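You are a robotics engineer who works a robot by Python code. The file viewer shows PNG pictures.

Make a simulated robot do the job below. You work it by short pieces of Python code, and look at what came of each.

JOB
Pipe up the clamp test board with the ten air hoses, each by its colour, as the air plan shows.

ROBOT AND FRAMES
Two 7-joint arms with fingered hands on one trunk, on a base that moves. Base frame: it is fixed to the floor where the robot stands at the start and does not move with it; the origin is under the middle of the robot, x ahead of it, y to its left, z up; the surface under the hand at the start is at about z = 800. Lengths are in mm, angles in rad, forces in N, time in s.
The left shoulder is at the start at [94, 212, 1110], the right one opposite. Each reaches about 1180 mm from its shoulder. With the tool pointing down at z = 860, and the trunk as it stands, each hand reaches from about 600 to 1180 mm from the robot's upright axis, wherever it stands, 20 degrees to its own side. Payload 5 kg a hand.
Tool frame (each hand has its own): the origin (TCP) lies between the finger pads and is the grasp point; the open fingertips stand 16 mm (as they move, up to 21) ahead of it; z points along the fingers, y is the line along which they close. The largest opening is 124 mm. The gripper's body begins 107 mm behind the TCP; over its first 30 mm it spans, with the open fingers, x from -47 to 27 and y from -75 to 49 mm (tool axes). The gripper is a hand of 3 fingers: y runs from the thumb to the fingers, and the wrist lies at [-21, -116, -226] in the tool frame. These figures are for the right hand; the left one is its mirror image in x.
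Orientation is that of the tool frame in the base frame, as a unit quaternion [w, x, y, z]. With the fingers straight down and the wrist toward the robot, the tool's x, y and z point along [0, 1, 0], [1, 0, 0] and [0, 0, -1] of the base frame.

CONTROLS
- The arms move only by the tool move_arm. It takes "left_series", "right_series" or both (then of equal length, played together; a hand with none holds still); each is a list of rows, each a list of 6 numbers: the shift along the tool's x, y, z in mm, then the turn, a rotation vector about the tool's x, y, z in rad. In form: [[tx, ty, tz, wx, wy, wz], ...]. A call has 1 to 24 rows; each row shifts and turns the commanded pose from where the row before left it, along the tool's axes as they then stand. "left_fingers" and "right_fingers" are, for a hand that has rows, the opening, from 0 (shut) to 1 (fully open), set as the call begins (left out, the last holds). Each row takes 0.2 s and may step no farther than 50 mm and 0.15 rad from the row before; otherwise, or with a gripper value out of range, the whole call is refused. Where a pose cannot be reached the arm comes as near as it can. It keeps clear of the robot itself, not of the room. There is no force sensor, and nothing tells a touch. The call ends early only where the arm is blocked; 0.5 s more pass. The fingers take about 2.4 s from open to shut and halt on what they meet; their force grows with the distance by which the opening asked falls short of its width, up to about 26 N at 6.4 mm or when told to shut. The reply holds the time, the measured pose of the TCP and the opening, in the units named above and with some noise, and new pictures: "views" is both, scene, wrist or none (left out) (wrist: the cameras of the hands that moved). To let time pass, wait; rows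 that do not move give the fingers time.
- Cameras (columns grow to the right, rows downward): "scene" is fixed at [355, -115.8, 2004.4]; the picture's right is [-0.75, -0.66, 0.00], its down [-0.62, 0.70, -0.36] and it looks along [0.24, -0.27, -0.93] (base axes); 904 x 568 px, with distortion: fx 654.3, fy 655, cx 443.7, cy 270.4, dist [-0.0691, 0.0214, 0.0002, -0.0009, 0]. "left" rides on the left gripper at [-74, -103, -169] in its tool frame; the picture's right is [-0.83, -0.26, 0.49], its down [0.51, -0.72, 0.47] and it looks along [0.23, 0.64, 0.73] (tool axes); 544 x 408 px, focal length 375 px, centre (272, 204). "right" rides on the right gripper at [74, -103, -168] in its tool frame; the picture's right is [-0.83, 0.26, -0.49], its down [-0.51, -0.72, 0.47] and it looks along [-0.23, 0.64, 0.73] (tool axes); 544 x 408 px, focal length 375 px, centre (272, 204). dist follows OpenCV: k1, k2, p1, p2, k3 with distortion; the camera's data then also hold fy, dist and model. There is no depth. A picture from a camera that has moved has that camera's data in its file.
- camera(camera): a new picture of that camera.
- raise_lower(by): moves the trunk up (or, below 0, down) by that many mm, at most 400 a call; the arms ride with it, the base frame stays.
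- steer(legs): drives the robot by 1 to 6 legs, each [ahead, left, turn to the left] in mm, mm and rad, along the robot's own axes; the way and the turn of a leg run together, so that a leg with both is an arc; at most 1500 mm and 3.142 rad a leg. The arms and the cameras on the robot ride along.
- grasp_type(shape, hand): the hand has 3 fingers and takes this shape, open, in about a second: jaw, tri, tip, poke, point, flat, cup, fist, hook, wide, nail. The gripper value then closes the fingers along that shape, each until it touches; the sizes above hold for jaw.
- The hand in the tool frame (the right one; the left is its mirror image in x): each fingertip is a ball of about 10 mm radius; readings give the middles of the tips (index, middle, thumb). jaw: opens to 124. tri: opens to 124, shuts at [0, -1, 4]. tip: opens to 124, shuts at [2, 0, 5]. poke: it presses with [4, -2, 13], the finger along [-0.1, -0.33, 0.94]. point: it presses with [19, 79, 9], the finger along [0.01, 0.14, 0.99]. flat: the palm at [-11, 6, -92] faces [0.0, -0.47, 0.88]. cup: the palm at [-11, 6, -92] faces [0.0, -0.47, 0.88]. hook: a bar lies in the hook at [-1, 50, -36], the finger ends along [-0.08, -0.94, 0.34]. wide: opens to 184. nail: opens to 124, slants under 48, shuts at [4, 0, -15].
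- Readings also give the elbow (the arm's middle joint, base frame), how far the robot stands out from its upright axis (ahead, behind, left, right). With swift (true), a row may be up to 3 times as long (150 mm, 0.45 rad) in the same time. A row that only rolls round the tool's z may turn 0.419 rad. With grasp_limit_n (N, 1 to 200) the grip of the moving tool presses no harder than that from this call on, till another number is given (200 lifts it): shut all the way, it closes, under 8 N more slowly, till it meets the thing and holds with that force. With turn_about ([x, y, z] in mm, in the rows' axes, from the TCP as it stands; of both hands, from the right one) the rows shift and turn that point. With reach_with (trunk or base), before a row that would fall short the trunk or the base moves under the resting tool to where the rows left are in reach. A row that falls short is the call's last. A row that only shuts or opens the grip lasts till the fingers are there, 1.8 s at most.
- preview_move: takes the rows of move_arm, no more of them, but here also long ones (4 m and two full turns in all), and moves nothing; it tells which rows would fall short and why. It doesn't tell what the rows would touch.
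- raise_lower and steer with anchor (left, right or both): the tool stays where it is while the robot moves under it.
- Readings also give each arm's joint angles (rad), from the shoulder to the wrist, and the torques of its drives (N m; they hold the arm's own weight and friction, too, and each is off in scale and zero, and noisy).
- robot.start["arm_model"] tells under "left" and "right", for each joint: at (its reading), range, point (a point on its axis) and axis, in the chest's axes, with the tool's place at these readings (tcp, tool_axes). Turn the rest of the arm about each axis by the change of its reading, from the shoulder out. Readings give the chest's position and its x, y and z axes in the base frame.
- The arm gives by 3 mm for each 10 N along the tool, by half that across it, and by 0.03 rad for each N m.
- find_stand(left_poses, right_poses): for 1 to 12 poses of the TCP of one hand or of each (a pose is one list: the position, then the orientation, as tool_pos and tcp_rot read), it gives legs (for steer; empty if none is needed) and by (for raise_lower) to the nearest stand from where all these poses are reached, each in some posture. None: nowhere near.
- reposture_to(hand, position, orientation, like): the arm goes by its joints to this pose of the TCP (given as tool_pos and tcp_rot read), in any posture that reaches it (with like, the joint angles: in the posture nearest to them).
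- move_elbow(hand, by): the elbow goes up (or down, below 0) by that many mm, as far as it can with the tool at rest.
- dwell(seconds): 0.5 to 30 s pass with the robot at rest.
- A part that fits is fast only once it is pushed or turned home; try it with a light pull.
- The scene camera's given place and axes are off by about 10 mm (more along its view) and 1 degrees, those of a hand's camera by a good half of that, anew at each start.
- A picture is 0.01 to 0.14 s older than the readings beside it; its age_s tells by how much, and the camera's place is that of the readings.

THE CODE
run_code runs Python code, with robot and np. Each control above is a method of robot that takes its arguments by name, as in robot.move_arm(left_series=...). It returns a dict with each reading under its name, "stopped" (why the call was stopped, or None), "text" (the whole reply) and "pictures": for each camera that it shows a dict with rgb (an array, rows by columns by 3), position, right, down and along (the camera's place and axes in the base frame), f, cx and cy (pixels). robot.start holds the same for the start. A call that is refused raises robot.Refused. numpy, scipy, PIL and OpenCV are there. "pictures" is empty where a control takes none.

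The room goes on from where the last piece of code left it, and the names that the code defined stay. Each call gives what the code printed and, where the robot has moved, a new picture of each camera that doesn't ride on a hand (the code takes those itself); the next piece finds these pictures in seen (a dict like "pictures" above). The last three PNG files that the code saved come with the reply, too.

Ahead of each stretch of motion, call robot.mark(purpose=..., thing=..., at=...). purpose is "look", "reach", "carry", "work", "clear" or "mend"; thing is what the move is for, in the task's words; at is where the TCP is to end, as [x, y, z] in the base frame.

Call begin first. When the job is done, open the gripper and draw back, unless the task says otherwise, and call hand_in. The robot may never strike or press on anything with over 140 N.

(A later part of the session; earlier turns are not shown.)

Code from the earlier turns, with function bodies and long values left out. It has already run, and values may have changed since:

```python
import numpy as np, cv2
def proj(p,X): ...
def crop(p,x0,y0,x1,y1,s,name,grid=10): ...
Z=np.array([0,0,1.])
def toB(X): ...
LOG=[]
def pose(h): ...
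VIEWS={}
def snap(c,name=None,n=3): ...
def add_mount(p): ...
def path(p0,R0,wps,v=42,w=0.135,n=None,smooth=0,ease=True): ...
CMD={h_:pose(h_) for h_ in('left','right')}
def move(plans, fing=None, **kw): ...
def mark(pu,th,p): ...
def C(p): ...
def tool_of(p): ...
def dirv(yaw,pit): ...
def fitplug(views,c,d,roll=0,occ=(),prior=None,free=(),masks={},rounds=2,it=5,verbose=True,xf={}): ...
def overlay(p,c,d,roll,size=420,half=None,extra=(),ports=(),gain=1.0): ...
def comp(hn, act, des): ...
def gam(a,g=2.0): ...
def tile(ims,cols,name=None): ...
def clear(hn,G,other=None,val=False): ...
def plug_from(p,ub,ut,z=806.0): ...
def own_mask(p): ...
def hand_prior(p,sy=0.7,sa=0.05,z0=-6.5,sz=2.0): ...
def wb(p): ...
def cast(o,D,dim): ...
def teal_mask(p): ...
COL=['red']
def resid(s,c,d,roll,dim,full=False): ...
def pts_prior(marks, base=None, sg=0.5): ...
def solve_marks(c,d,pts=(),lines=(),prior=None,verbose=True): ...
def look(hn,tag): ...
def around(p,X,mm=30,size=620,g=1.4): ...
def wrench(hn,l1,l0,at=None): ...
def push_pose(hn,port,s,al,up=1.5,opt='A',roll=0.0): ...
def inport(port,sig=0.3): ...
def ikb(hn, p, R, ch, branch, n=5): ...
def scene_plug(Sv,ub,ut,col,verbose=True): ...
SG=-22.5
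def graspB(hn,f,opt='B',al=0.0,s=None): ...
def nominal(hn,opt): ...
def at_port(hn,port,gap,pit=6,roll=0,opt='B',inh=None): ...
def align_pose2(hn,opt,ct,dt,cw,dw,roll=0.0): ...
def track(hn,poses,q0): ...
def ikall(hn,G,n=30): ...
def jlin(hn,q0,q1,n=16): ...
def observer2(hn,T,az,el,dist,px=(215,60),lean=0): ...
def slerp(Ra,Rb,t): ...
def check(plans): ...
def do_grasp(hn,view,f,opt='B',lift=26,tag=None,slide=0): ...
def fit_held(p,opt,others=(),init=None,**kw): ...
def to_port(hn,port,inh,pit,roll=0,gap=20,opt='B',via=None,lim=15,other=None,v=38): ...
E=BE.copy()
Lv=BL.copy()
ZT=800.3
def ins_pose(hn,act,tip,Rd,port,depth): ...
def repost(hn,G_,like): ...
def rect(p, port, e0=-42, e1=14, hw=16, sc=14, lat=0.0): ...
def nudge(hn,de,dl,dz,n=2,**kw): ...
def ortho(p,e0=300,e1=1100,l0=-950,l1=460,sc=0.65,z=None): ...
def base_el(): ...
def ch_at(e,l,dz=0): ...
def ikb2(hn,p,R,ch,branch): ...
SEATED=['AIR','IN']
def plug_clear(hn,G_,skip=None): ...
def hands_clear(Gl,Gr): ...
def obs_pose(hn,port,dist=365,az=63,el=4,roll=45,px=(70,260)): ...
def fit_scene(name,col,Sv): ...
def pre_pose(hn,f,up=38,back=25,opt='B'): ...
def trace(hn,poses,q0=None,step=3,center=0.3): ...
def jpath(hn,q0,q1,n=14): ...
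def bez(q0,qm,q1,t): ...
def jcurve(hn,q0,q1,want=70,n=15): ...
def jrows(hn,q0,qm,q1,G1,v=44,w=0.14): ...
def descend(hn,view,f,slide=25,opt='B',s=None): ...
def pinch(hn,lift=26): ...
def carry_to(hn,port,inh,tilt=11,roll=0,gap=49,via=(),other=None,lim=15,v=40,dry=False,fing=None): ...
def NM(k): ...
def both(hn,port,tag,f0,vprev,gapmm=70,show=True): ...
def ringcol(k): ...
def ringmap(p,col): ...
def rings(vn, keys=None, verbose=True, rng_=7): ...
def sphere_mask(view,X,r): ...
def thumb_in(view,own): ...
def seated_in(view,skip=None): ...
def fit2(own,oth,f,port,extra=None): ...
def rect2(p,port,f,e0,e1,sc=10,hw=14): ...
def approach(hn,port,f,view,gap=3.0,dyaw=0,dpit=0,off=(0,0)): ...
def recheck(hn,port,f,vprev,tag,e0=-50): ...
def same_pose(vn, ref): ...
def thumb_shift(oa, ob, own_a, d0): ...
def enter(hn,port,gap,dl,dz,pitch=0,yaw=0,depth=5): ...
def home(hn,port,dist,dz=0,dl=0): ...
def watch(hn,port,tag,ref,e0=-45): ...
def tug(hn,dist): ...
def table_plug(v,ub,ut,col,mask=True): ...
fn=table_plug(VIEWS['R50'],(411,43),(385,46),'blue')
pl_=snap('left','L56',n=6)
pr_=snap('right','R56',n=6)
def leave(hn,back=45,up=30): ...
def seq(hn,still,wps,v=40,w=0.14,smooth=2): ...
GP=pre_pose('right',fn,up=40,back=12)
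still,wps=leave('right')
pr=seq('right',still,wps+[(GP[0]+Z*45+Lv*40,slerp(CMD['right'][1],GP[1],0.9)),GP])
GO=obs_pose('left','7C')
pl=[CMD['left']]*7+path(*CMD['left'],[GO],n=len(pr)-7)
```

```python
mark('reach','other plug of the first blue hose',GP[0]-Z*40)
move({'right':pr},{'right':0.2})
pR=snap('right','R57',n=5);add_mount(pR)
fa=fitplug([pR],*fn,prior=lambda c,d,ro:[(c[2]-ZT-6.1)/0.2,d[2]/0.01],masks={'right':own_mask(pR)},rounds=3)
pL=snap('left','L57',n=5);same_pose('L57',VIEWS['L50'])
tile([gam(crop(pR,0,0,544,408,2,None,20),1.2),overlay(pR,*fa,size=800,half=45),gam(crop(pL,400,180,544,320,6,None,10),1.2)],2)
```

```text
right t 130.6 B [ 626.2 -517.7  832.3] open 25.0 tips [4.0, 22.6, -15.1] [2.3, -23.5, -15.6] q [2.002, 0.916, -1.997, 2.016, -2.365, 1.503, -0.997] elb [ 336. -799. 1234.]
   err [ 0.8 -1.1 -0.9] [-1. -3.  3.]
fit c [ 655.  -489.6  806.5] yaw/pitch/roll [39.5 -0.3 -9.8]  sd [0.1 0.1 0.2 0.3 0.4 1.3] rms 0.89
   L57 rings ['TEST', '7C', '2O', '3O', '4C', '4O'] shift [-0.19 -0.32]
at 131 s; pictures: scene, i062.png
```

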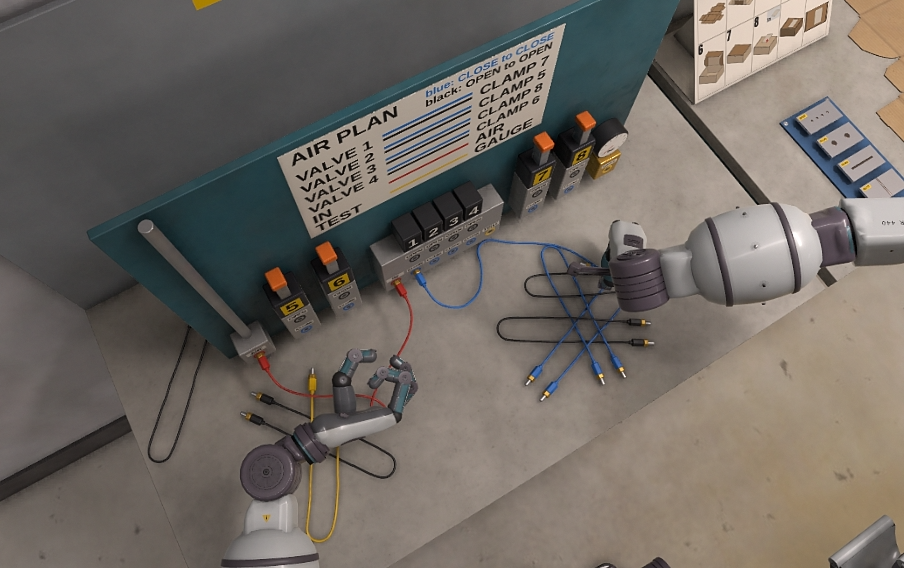

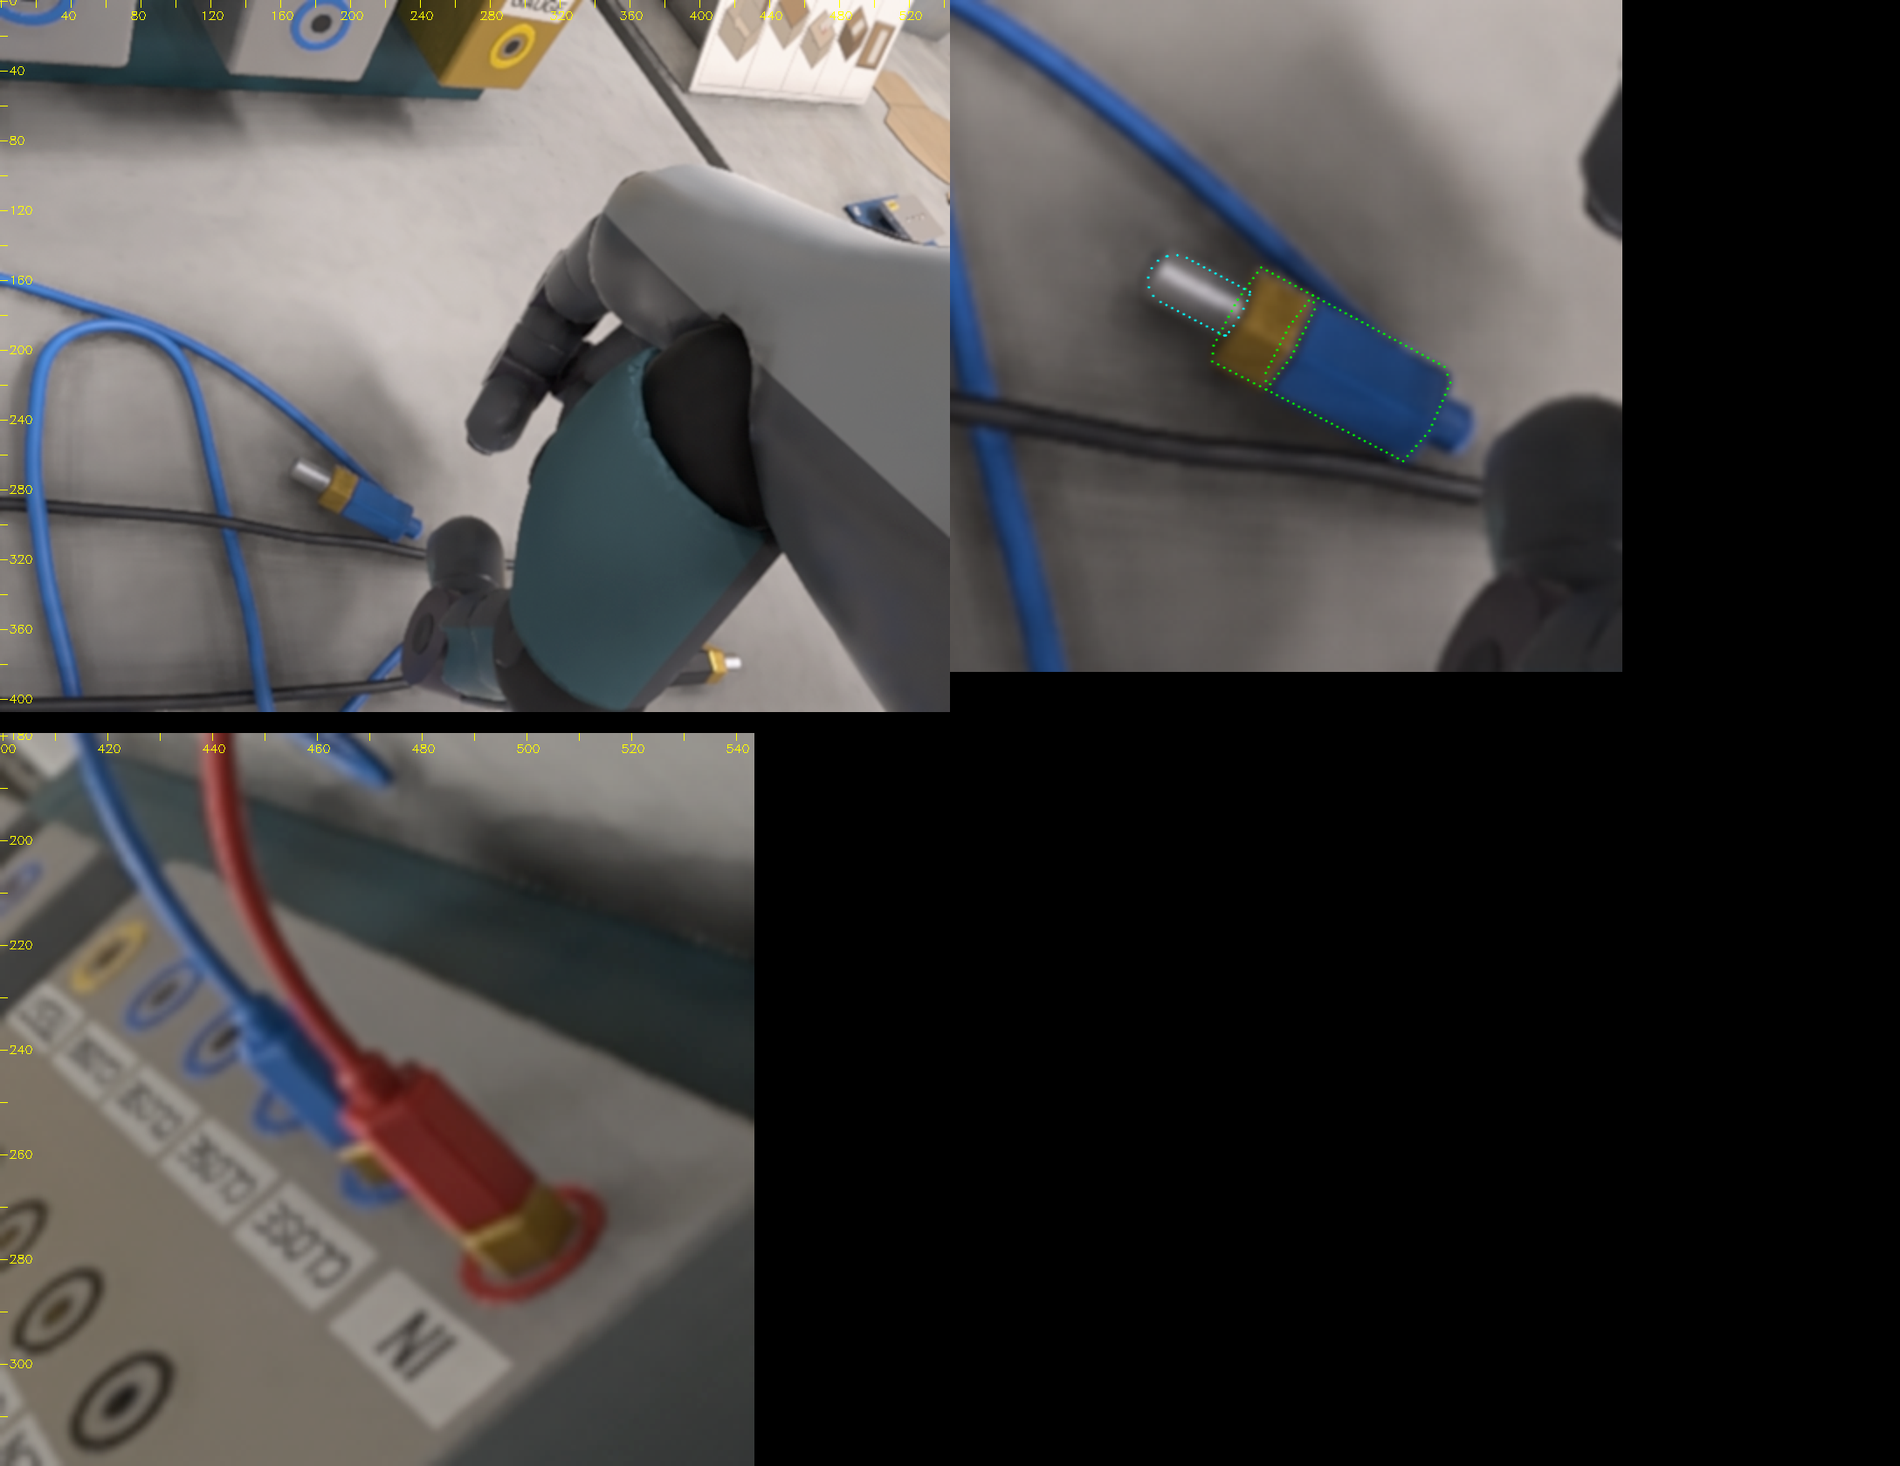

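```python
def plugmap(v,f,z=2.0,sc=9,s0=-60,s1=30,hw=40):
    d=dirv(np.arctan2(f[1][1],f[1][0]),0);n=np.cross(Z,d);ss=np.arange(s0,s1,1/sc);ys=np.arange(hw,-hw,-1/sc);c=f[0].copy();c[2]=ZT+z
    X=c+ss[None,:,None]*d+ys[:,None,None]*n;u=proj(C(v),X.reshape(-1,3)).reshape(len(ys),len(ss),2).astype(np.float32);a=gam(cv2.remap(v['rgb'],u[...,0],u[...,1],cv2.INTER_CUBIC),1.4).copy()
    P_=lambda s,y:(int((s-s0)*sc),int((hw-y)*sc))
    cv2.rectangle(a,P_(-29,7),P_(0,-7),(0,255,0),1)
    for y in(-22,22): cv2.circle(a,P_(SG,y),int(9*sc),(255,0,255),1);cv2.line(a,P_(SG,y),P_(SG,y*2.5),(255,0,255),1)
    for y in range(-hw+10,hw,10): cv2.putText(a,str(y),(2,P_(0,y)[1]+4),0,0.45,(255,255,0),1)
    for s in range(s0+10,s1,10): cv2.putText(a,str(s),(P_(s,0)[0]-10,14),0,0.45,(255,255,0),1)
    return a
tile([plugmap(pR,fa,2.0),plugmap(pR,fa,6.0)],2)
```

```text
at 131 s; pictures: i063.png
```

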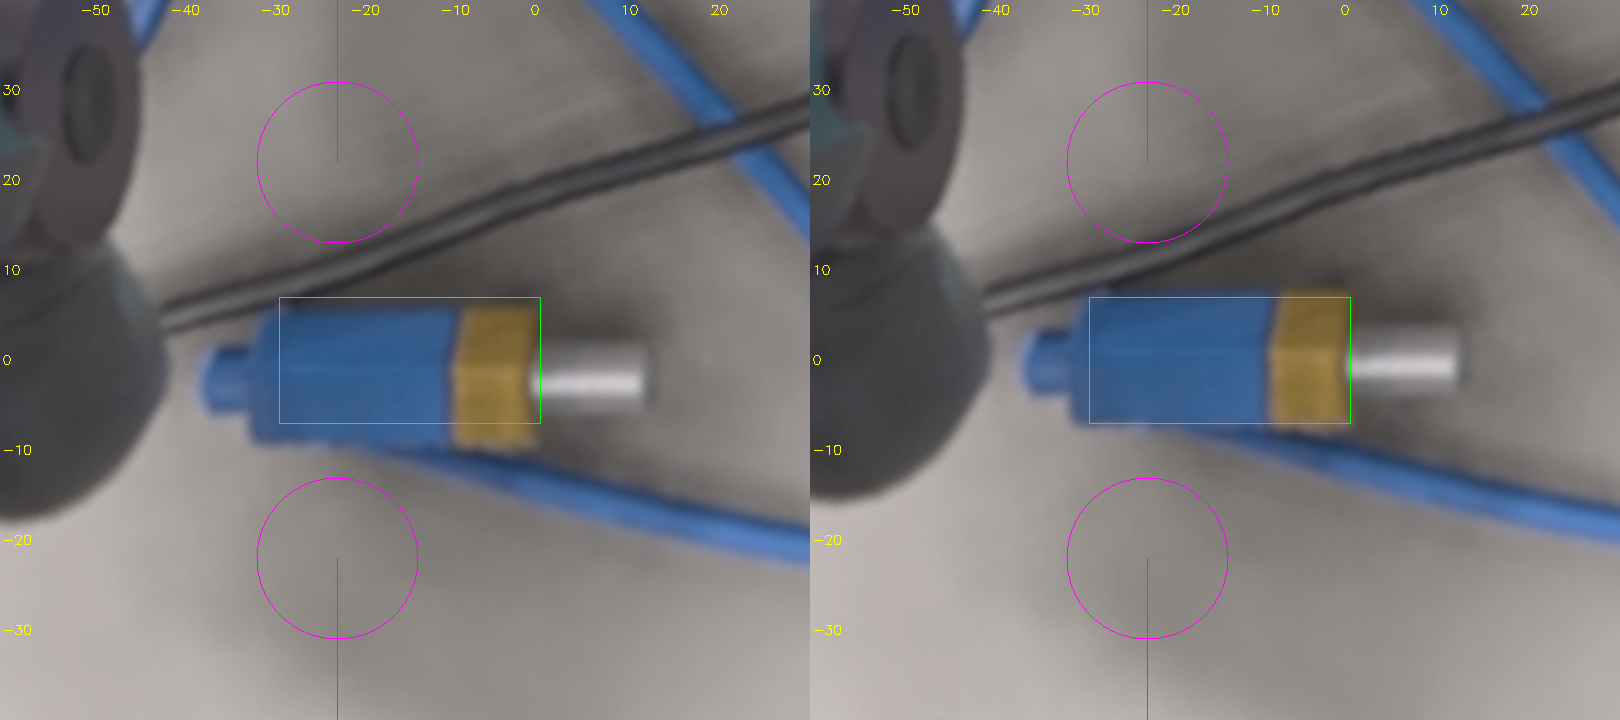

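```python
descend('right',pR,fa,slide=0)
pinch('right')
pR=snap('right','R58',n=5);add_mount(pR)
fh=fit_held(pR,'B')
tile([gam(crop(pR,100,170,370,408,4,None,10),1.3),overlay(pR,*fh,size=800,half=40,gain=1.3)],2)
```

```text
right t 131.8 B [ 635.  -507.2  794.8] open 25.6 tips [5.2, 21.7, -15.0] [2.3, -23.5, -15.6] q [1.937, 0.86, -1.998, 1.95, -2.391, 1.487, -0.946] elb [ 356. -780. 1213.]
   err [ 0.8 -0.7  1.2] [-2. -4. -1.]
  down z 794.8 want 793.2
hand pushes with [-2.   1.1  0.3] res [-0.  -0.9  0.2 -0.6 -0.1  0.1 -0.7] | full [-5.  -1.5  1.6] [ 0.71 -0.54  0.43]
right t 133.1 B [ 635.2 -506.8  793.9] open 13.8 tips [5.3, 18.4, -15.1] [2.8, -16.0, -16.0] q [1.937, 0.86, -1.998, 1.951, -2.391, 1.487, -0.946] elb [ 356. -780. 1213.]
   err [ 1.  -0.4  0.3] [-2. -4. -1.]
right t 134.9 B [ 634.2 -506.   820.2] open 11.1 tips [5.4, 16.1, -13.7] [3.2, -12.7, -17.9] q [1.967, 0.874, -1.979, 1.976, -2.363, 1.513, -0.967] elb [ 347. -784. 1224.]
   err [-0.   0.5  0.6] [-2. -4. -1.]
fit c [ 654.5 -480.1  840.3] yaw/pitch/roll [56.6 18.3 15.3]  sd [0.1 0.4 0.5 0.5 0.6 1.1] rms 1.5
  tool: c [ 31.8  -7.4 -20.2] d [ 0.91 -0.28 -0.31] | index [-14.6   4.  -32.6] thumb [ 13.6   5.8 -25.2]
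at 136 s; pictures: scene, i064.png
```

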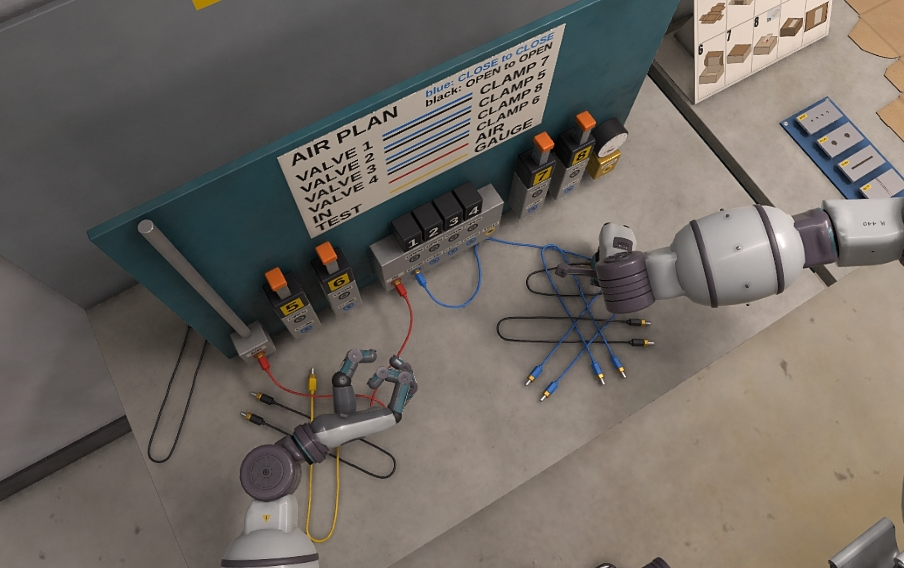

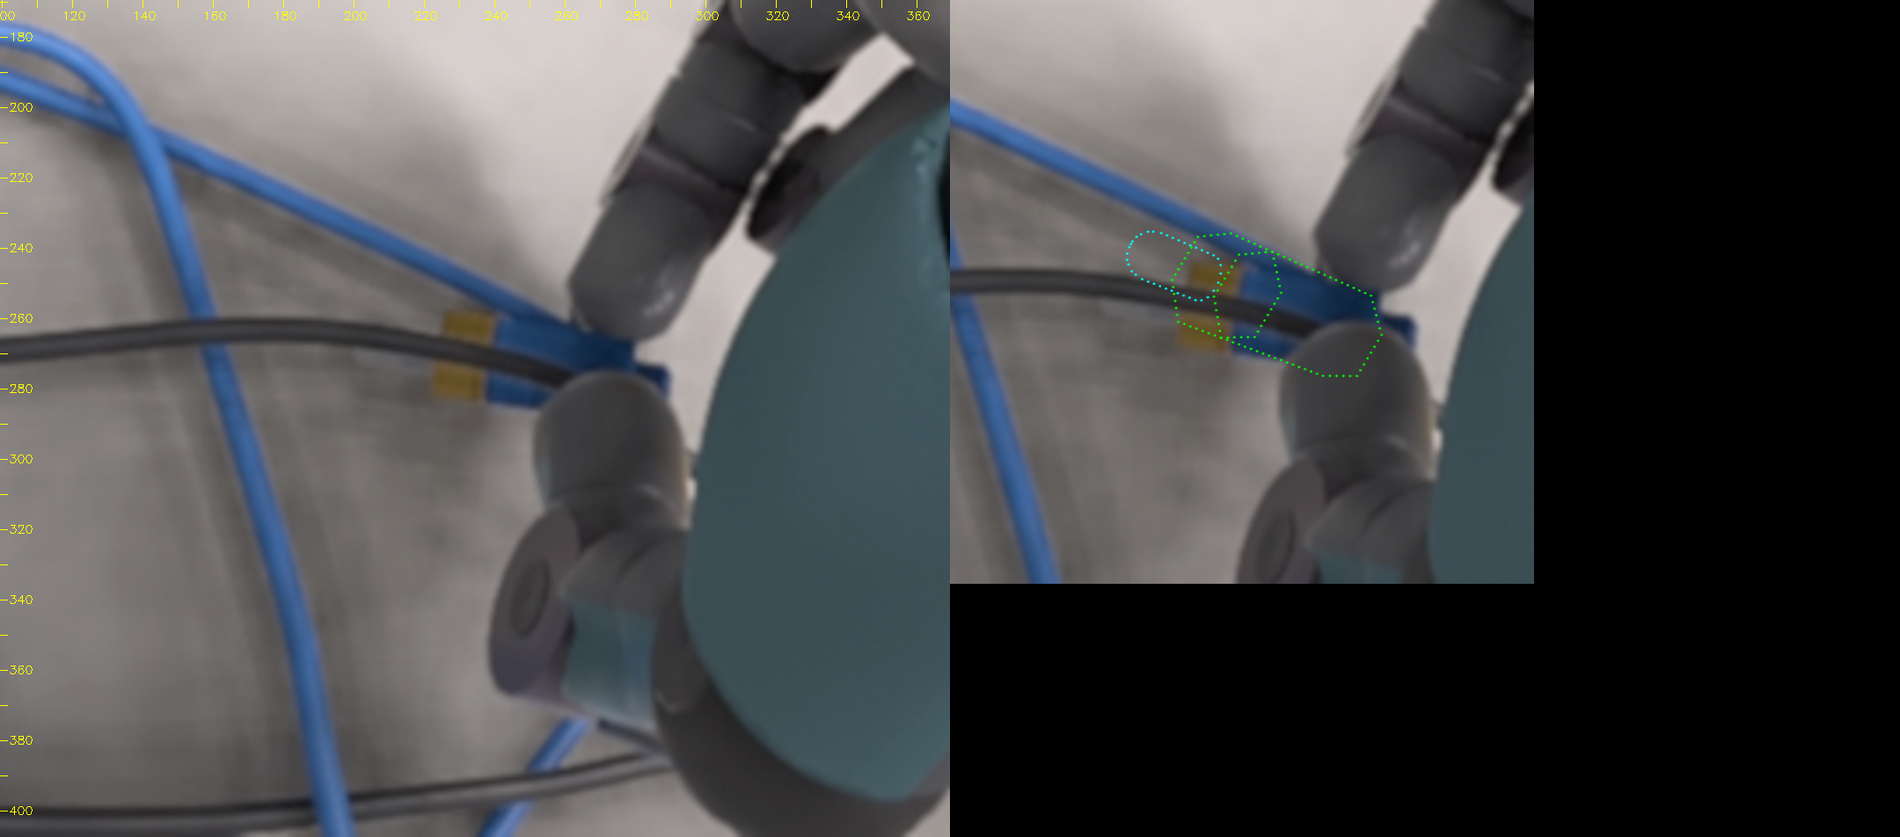

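```python
pL=snap('left','L58',n=6);same_pose('L58',VIEWS['L50']);X=pose('right')[0]
tile([around(pL,X+Z*8,70,900,1.2),gam(crop(pR,180,230,310,310,7,None,5),1.7),gam(ortho(pR,480,800,-680,-280,2.0),1.2)],2)
```

```text
L58 rings ['TEST', '7C', '8C', '1O', '2O', '3O', '4C', '4O'] shift [-0.28 -0.04]
at 136 s; pictures: i065.png
```

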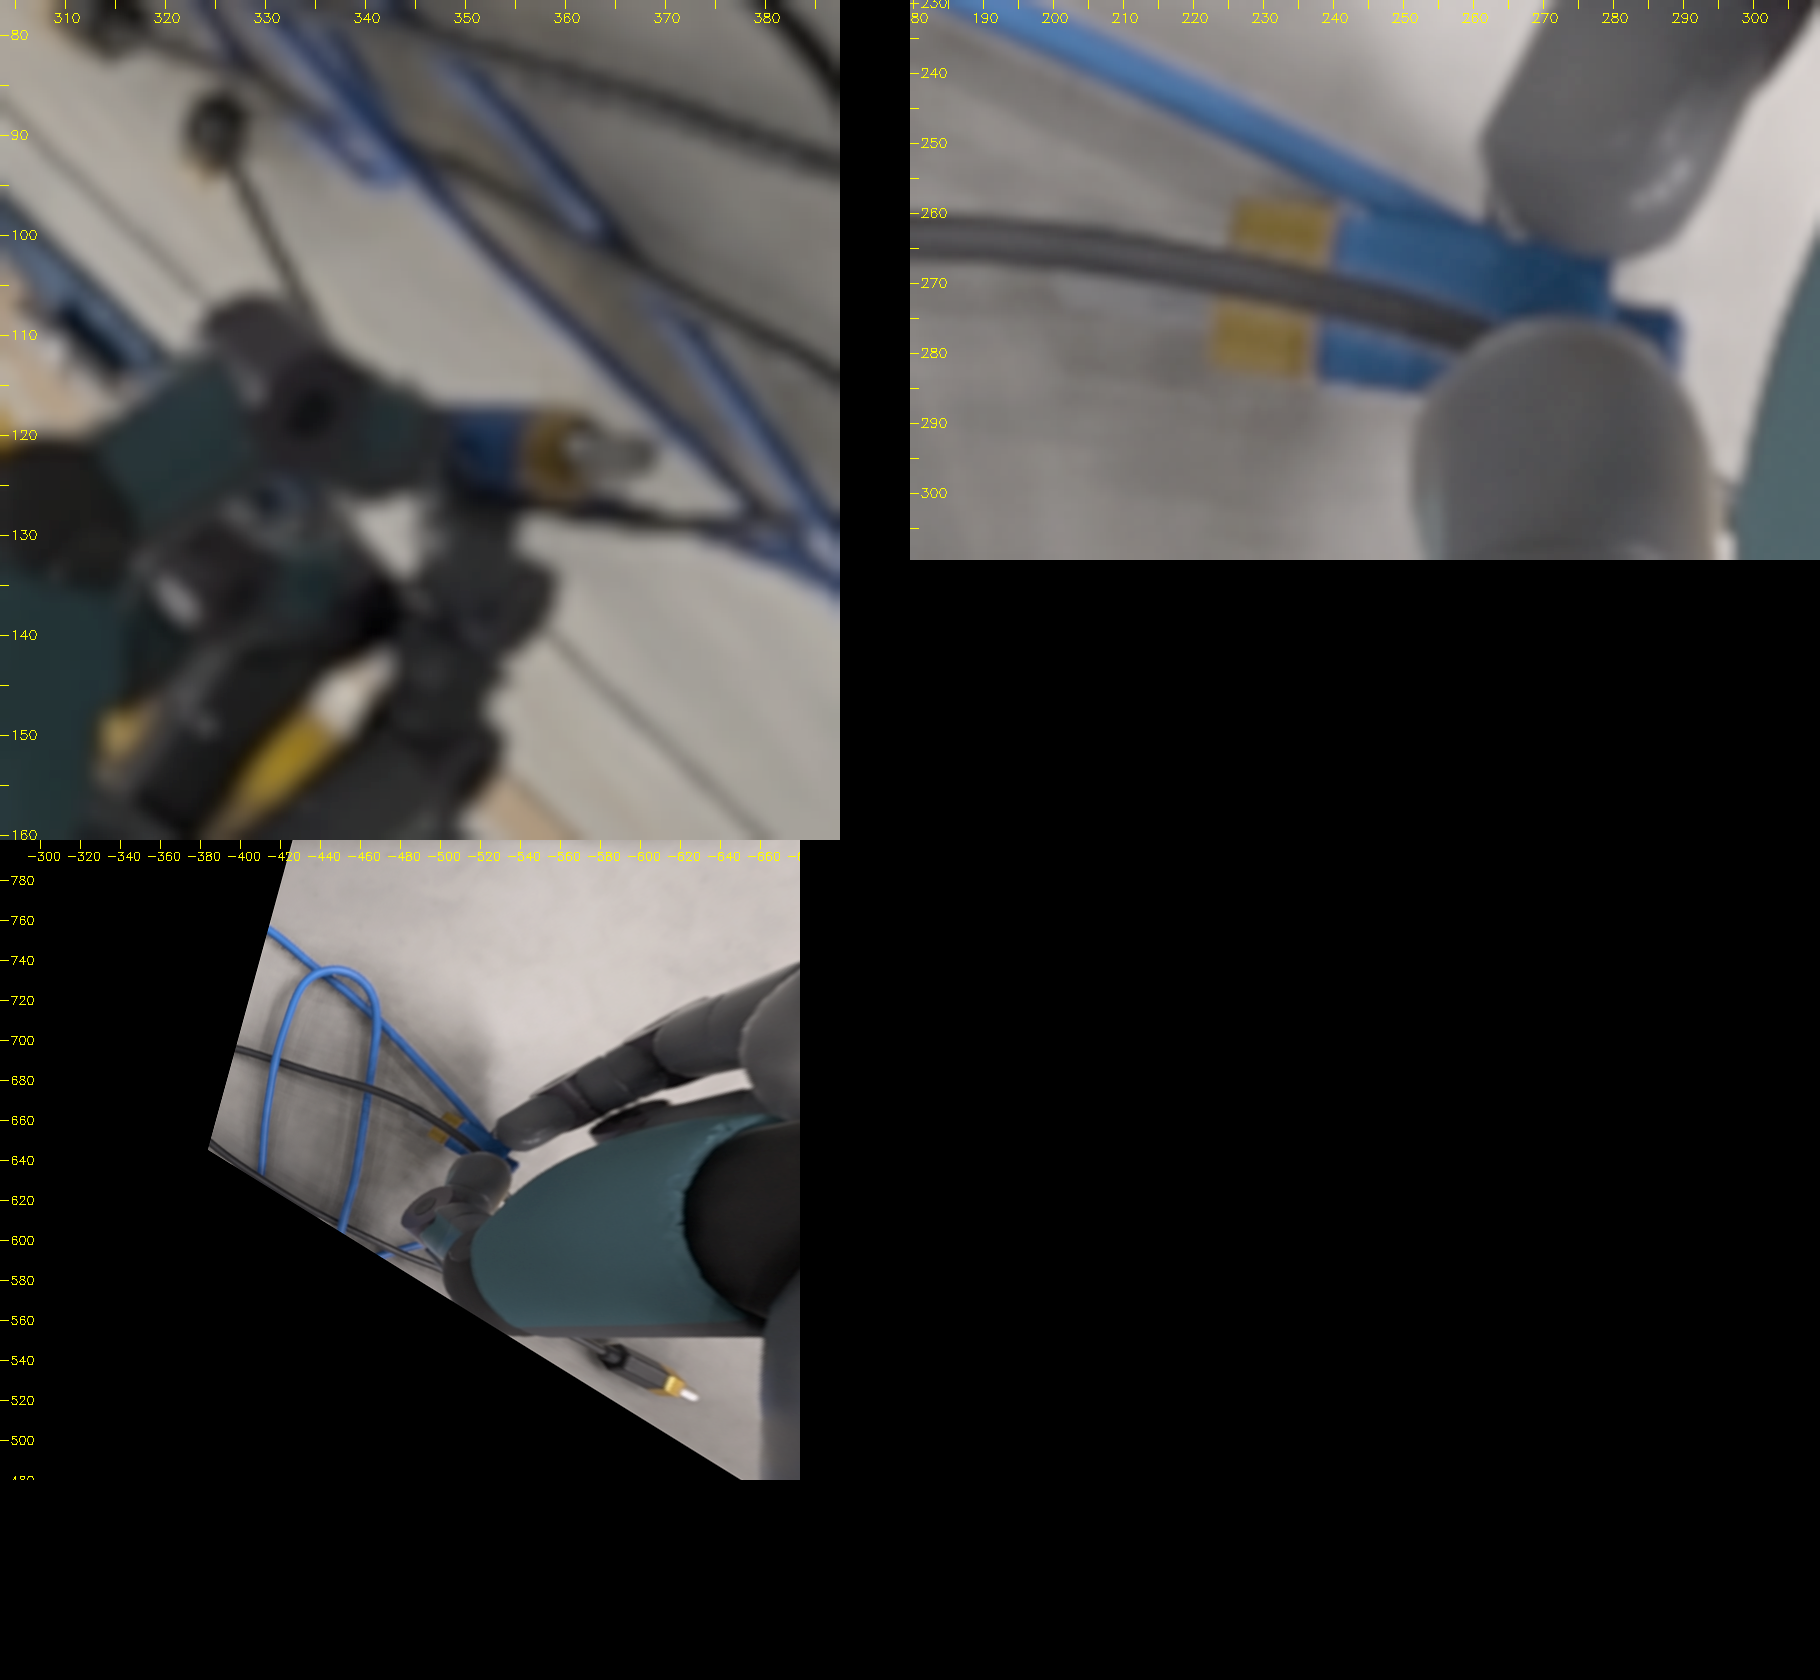

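```python
p,R=CMD['right'];dh=dirv(np.arctan2(fa[1][1],fa[1][0]),0);nl=np.cross(Z,dh)
pd=p-Z*24-dh*7-nl*8
mark('mend','blue hose plug, caught with a black hose',pd)
move({'right':[(p+(pd-p)*t,R) for t in(.35,.7,.92,1)]})
move({'right':[(pd,R),(pd,R),(pd+Z*6,R),(pd+Z*16-dh*8-nl*8,R),(pd+Z*24-dh*20-nl*20,R)]},{'right':0.2})
pR=snap('right','R59',n=5)
tile([gam(crop(pR,0,0,544,408,2,None,20),1.2),gam(crop(pR,100,200,300,408,4,None,10),1.4)],2)
```

```text
right t 137.0 B [ 633.6 -517.   797.4] open 9.7 tips [5.1, 16.6, -14.1] [3.0, -12.4, -18.0] q [1.937, 0.883, -1.991, 1.955, -2.396, 1.482, -0.963] elb [ 348. -787. 1213.]
   err [-0.3  0.1  1.8] [-2. -4. -1.]
right t 139.1 B [ 631.5 -546.1  823.2] open 25.1 tips [3.3, 23.1, -14.5] [1.3, -22.7, -15.9] q [1.969, 0.948, -1.993, 1.979, -2.384, 1.468, -1.014] elb [ 324. -810. 1230.]
   err [ 0.2 -0.9  3.6] [ 0. -3. -1.]
at 139 s; pictures: scene, i066.png
```

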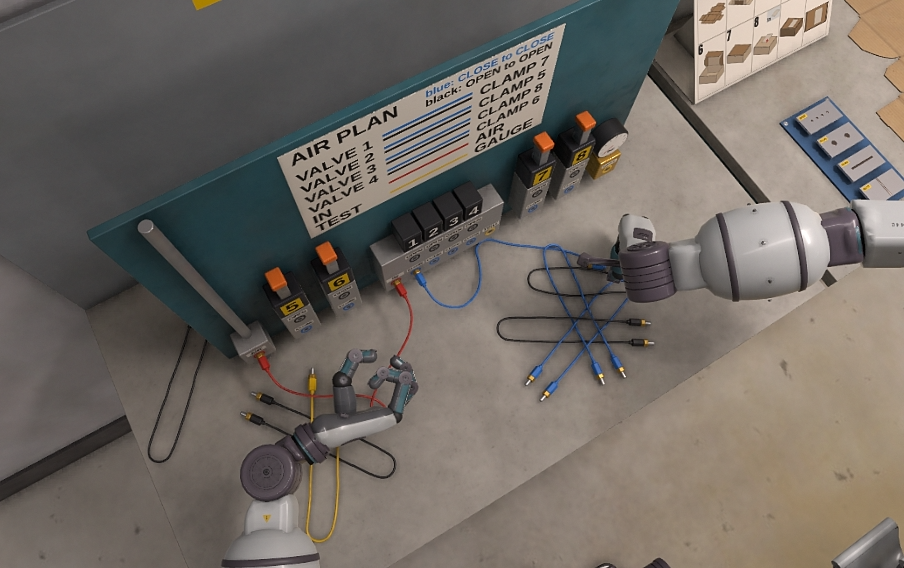

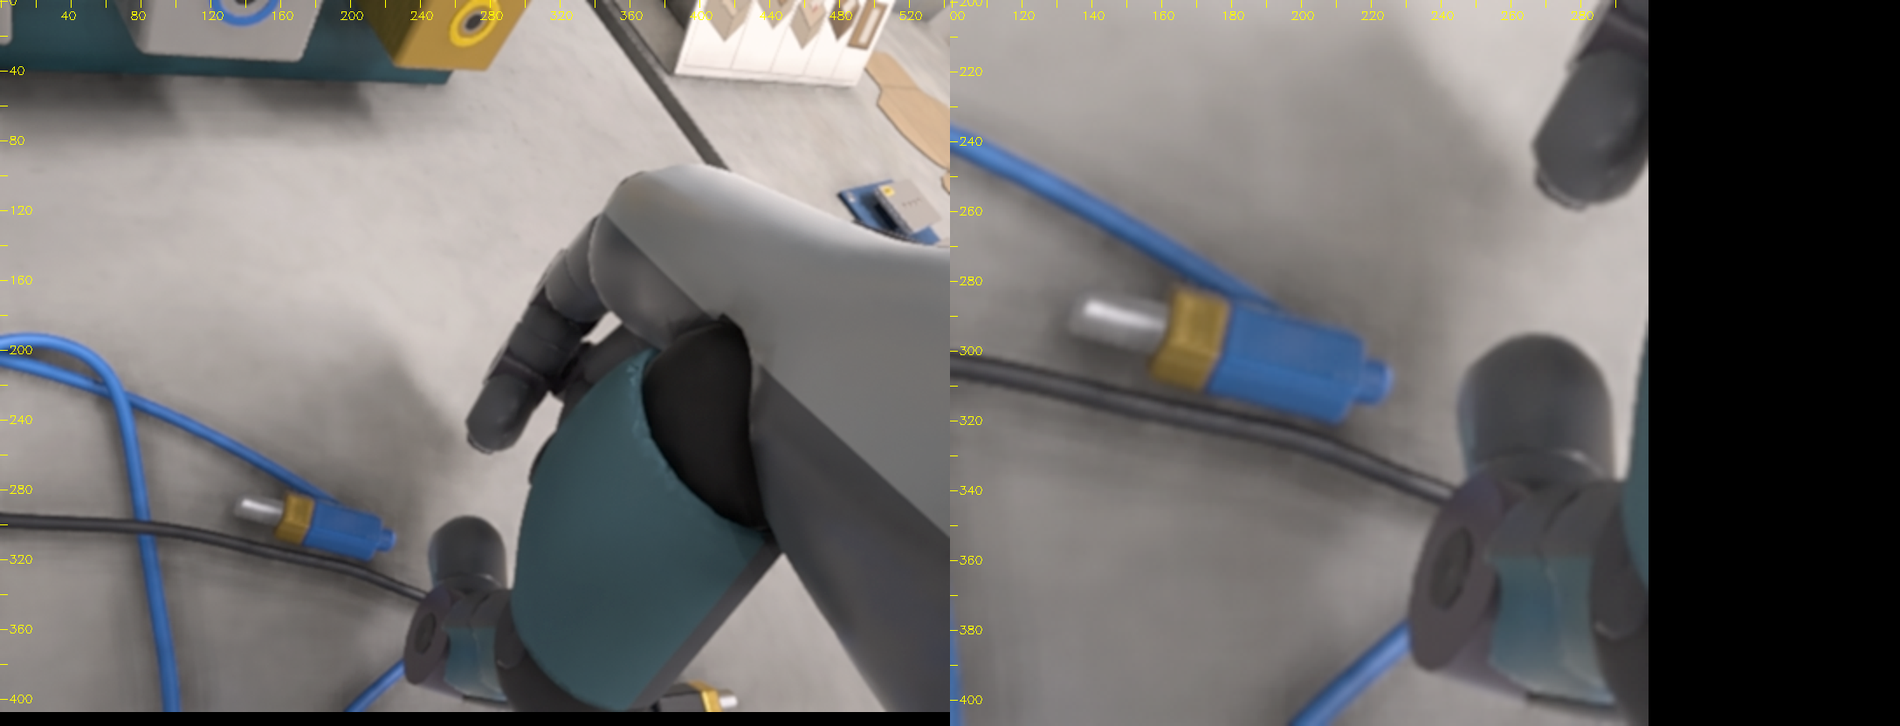

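```python
fa=table_plug(pR,(195,304),(135,290),'blue')
tile([plugmap(pR,fa,2.5,sc=8,s0=-90,s1=50,hw=60)],1)
tp,tR=tool_of(pR);dh=dirv(np.arctan2(fa[1][1],fa[1][0]),0);nl=np.cross(Z,dh)
for t in tp+pR['tips']@tR.T: print(round((t-fa[0])@dh,1),round((t-fa[0])@nl,1),round(t[2]-ZT,1))
```

```text
fit c [ 655.9 -495.6  806.5] yaw/pitch/roll [51.3 -0.6 -3.7]  sd [0.  0.1 0.1 0.2 0.3 0.9] rms 1.03
-55.9 -35.0 36.9
-64.6 -4.0 78.7
-48.3 10.2 38.3
at 139 s; pictures: i067.png
```

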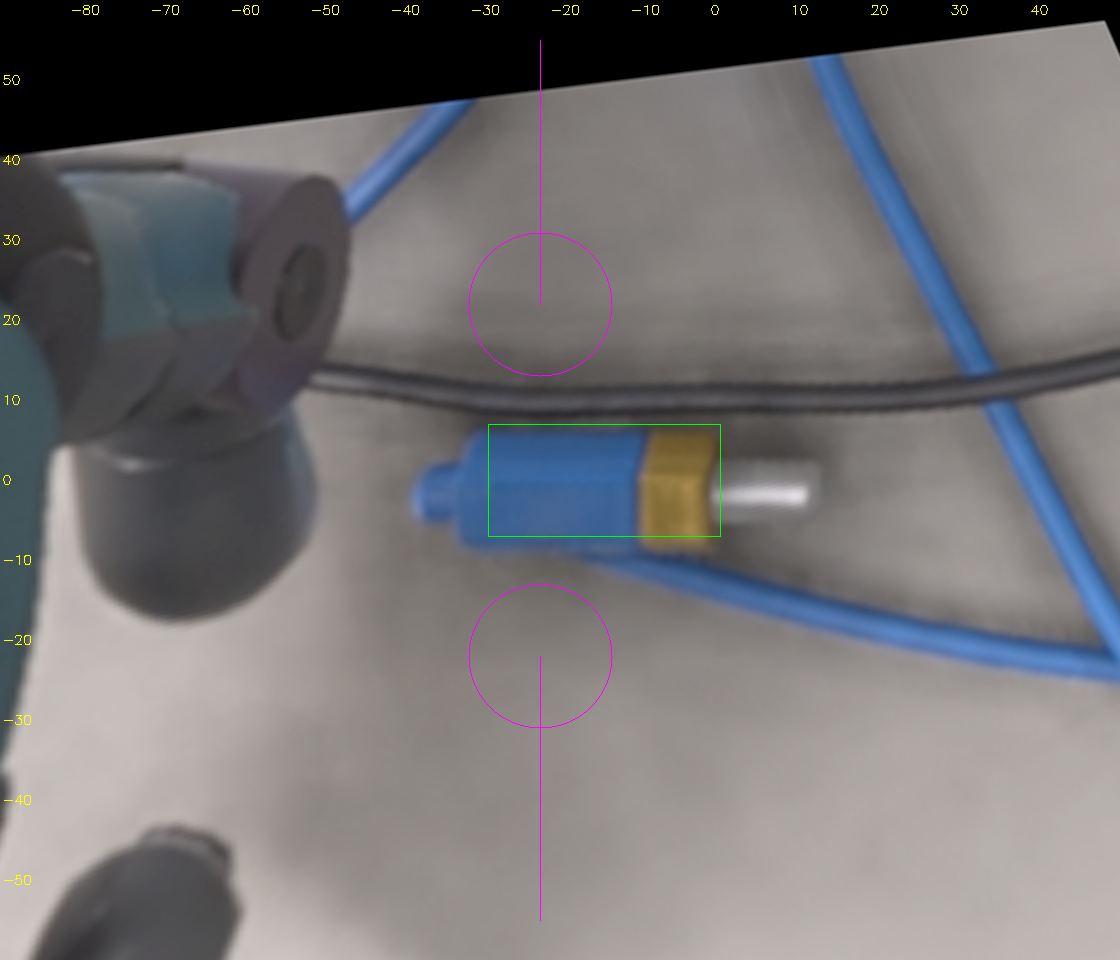

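```python
G_=graspB('right',fa);g=comp('right',tool_of(pR),G_);R=g[1];l0=LOG[-1]
g=(g[0]-toB(np.zeros(3))[0]*E,R);print('cmd z',g[0][2].round(1))
g=(np.r_[g[0][:2],793.4],R)
W_=[(-28.5,-29,14),(-28.5,-29.5,4),(-28.5,-24,1.8),(-28.5,-12,1.8),(-27,1,1.8),(-18,2.5,1.8),(-8,2,1.8),(-1,0.8,1.2),(0,0,0)]
rows=[(g[0]+dh*a+nl*b+Z*c,R if i else slerp(CMD['right'][1],R,0.6)) for i,(a,b,c) in enumerate(W_)]
mark('mend','blue hose plug: push the black hose aside',g[0])
move({'right':rows});wrench('right',LOG[-1],l0)
pR=snap('right','R60',n=5)
tile([gam(crop(pR,100,170,370,408,4,None,10),1.4),overlay(pR,*fa,size=800,half=45,gain=1.3)],2)
```

```text
cmd z 790.1
right t 141.3 B [ 639.5 -516.6  795.6] open 26.3 tips [3.3, 23.1, -14.5] [3.1, -24.4, -16.7] q [1.955, 0.918, -2.028, 1.965, -2.464, 1.339, -1.127] elb [ 331. -802. 1219.]
   err [-0.3 -0.1  2.2] [ 0.  0. -0.]
hand pushes with [-0.2  0.3 -2.7] res [ 0.1 -0.7 -0.4  0.   0.   0.3  0.3] | full [-1.1 -1.5 -1.8] [ 0.51 -0.09  0.3 ]
at 141 s; pictures: scene, i068.png
```

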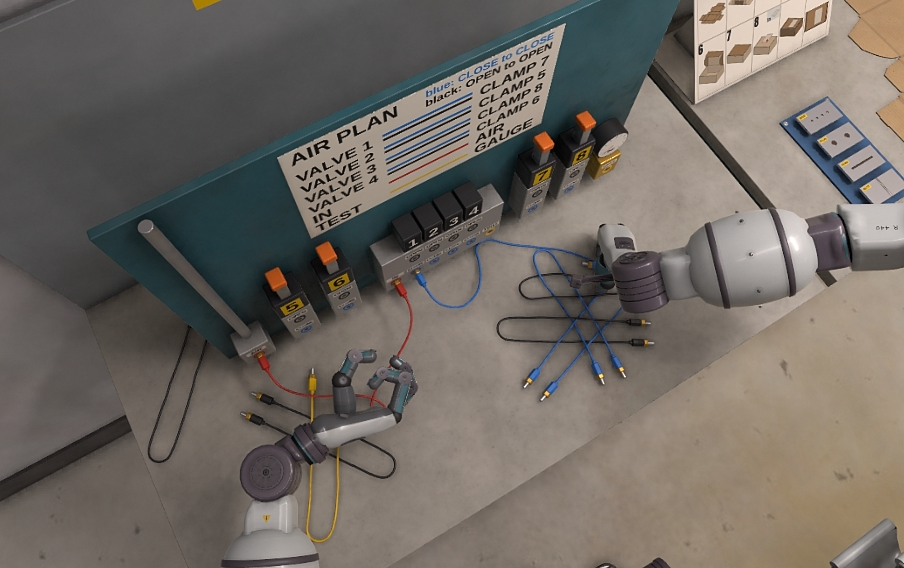

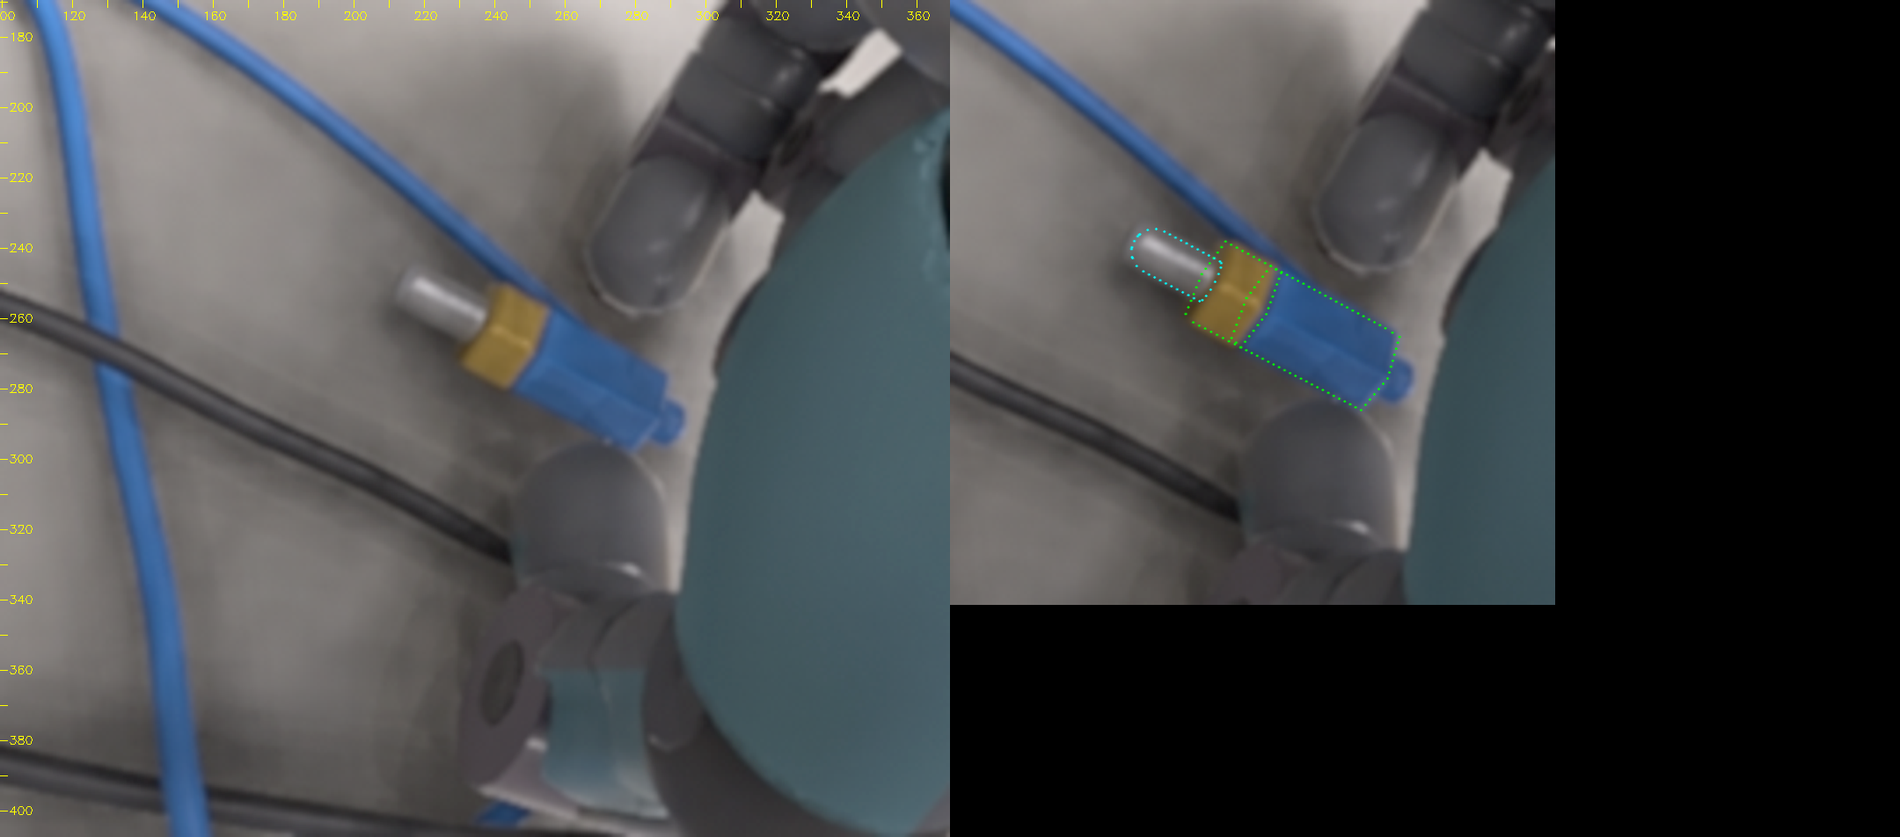

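```python
p,R=CMD['right'];mark('reach','other plug of the first blue hose',p)
move({'right':[(p-dh*1.5,R)]+[(p-dh*1.5,R)]*7},{'right':0},grasp_limit_n=9)
pR=snap('right','R61',n=5)
tile([gam(crop(pR,160,200,330,340,6,None,10),1.5),gam(crop(VIEWS['R49'],160,200,330,340,6,None,10),1.5)],2)
```

```text
right t 143.0 B [ 639.1 -516.5  796. ] open 6.6 tips [5.5, 11.4, -14.3] [1.9, -17.8, -17.4] q [1.955, 0.92, -2.026, 1.969, -2.466, 1.339, -1.127] elb [ 331. -802. 1219.]
   err [0.3 1.2 2.6] [ 3. -0. -3.]
at 143 s; pictures: scene, i069.png
```

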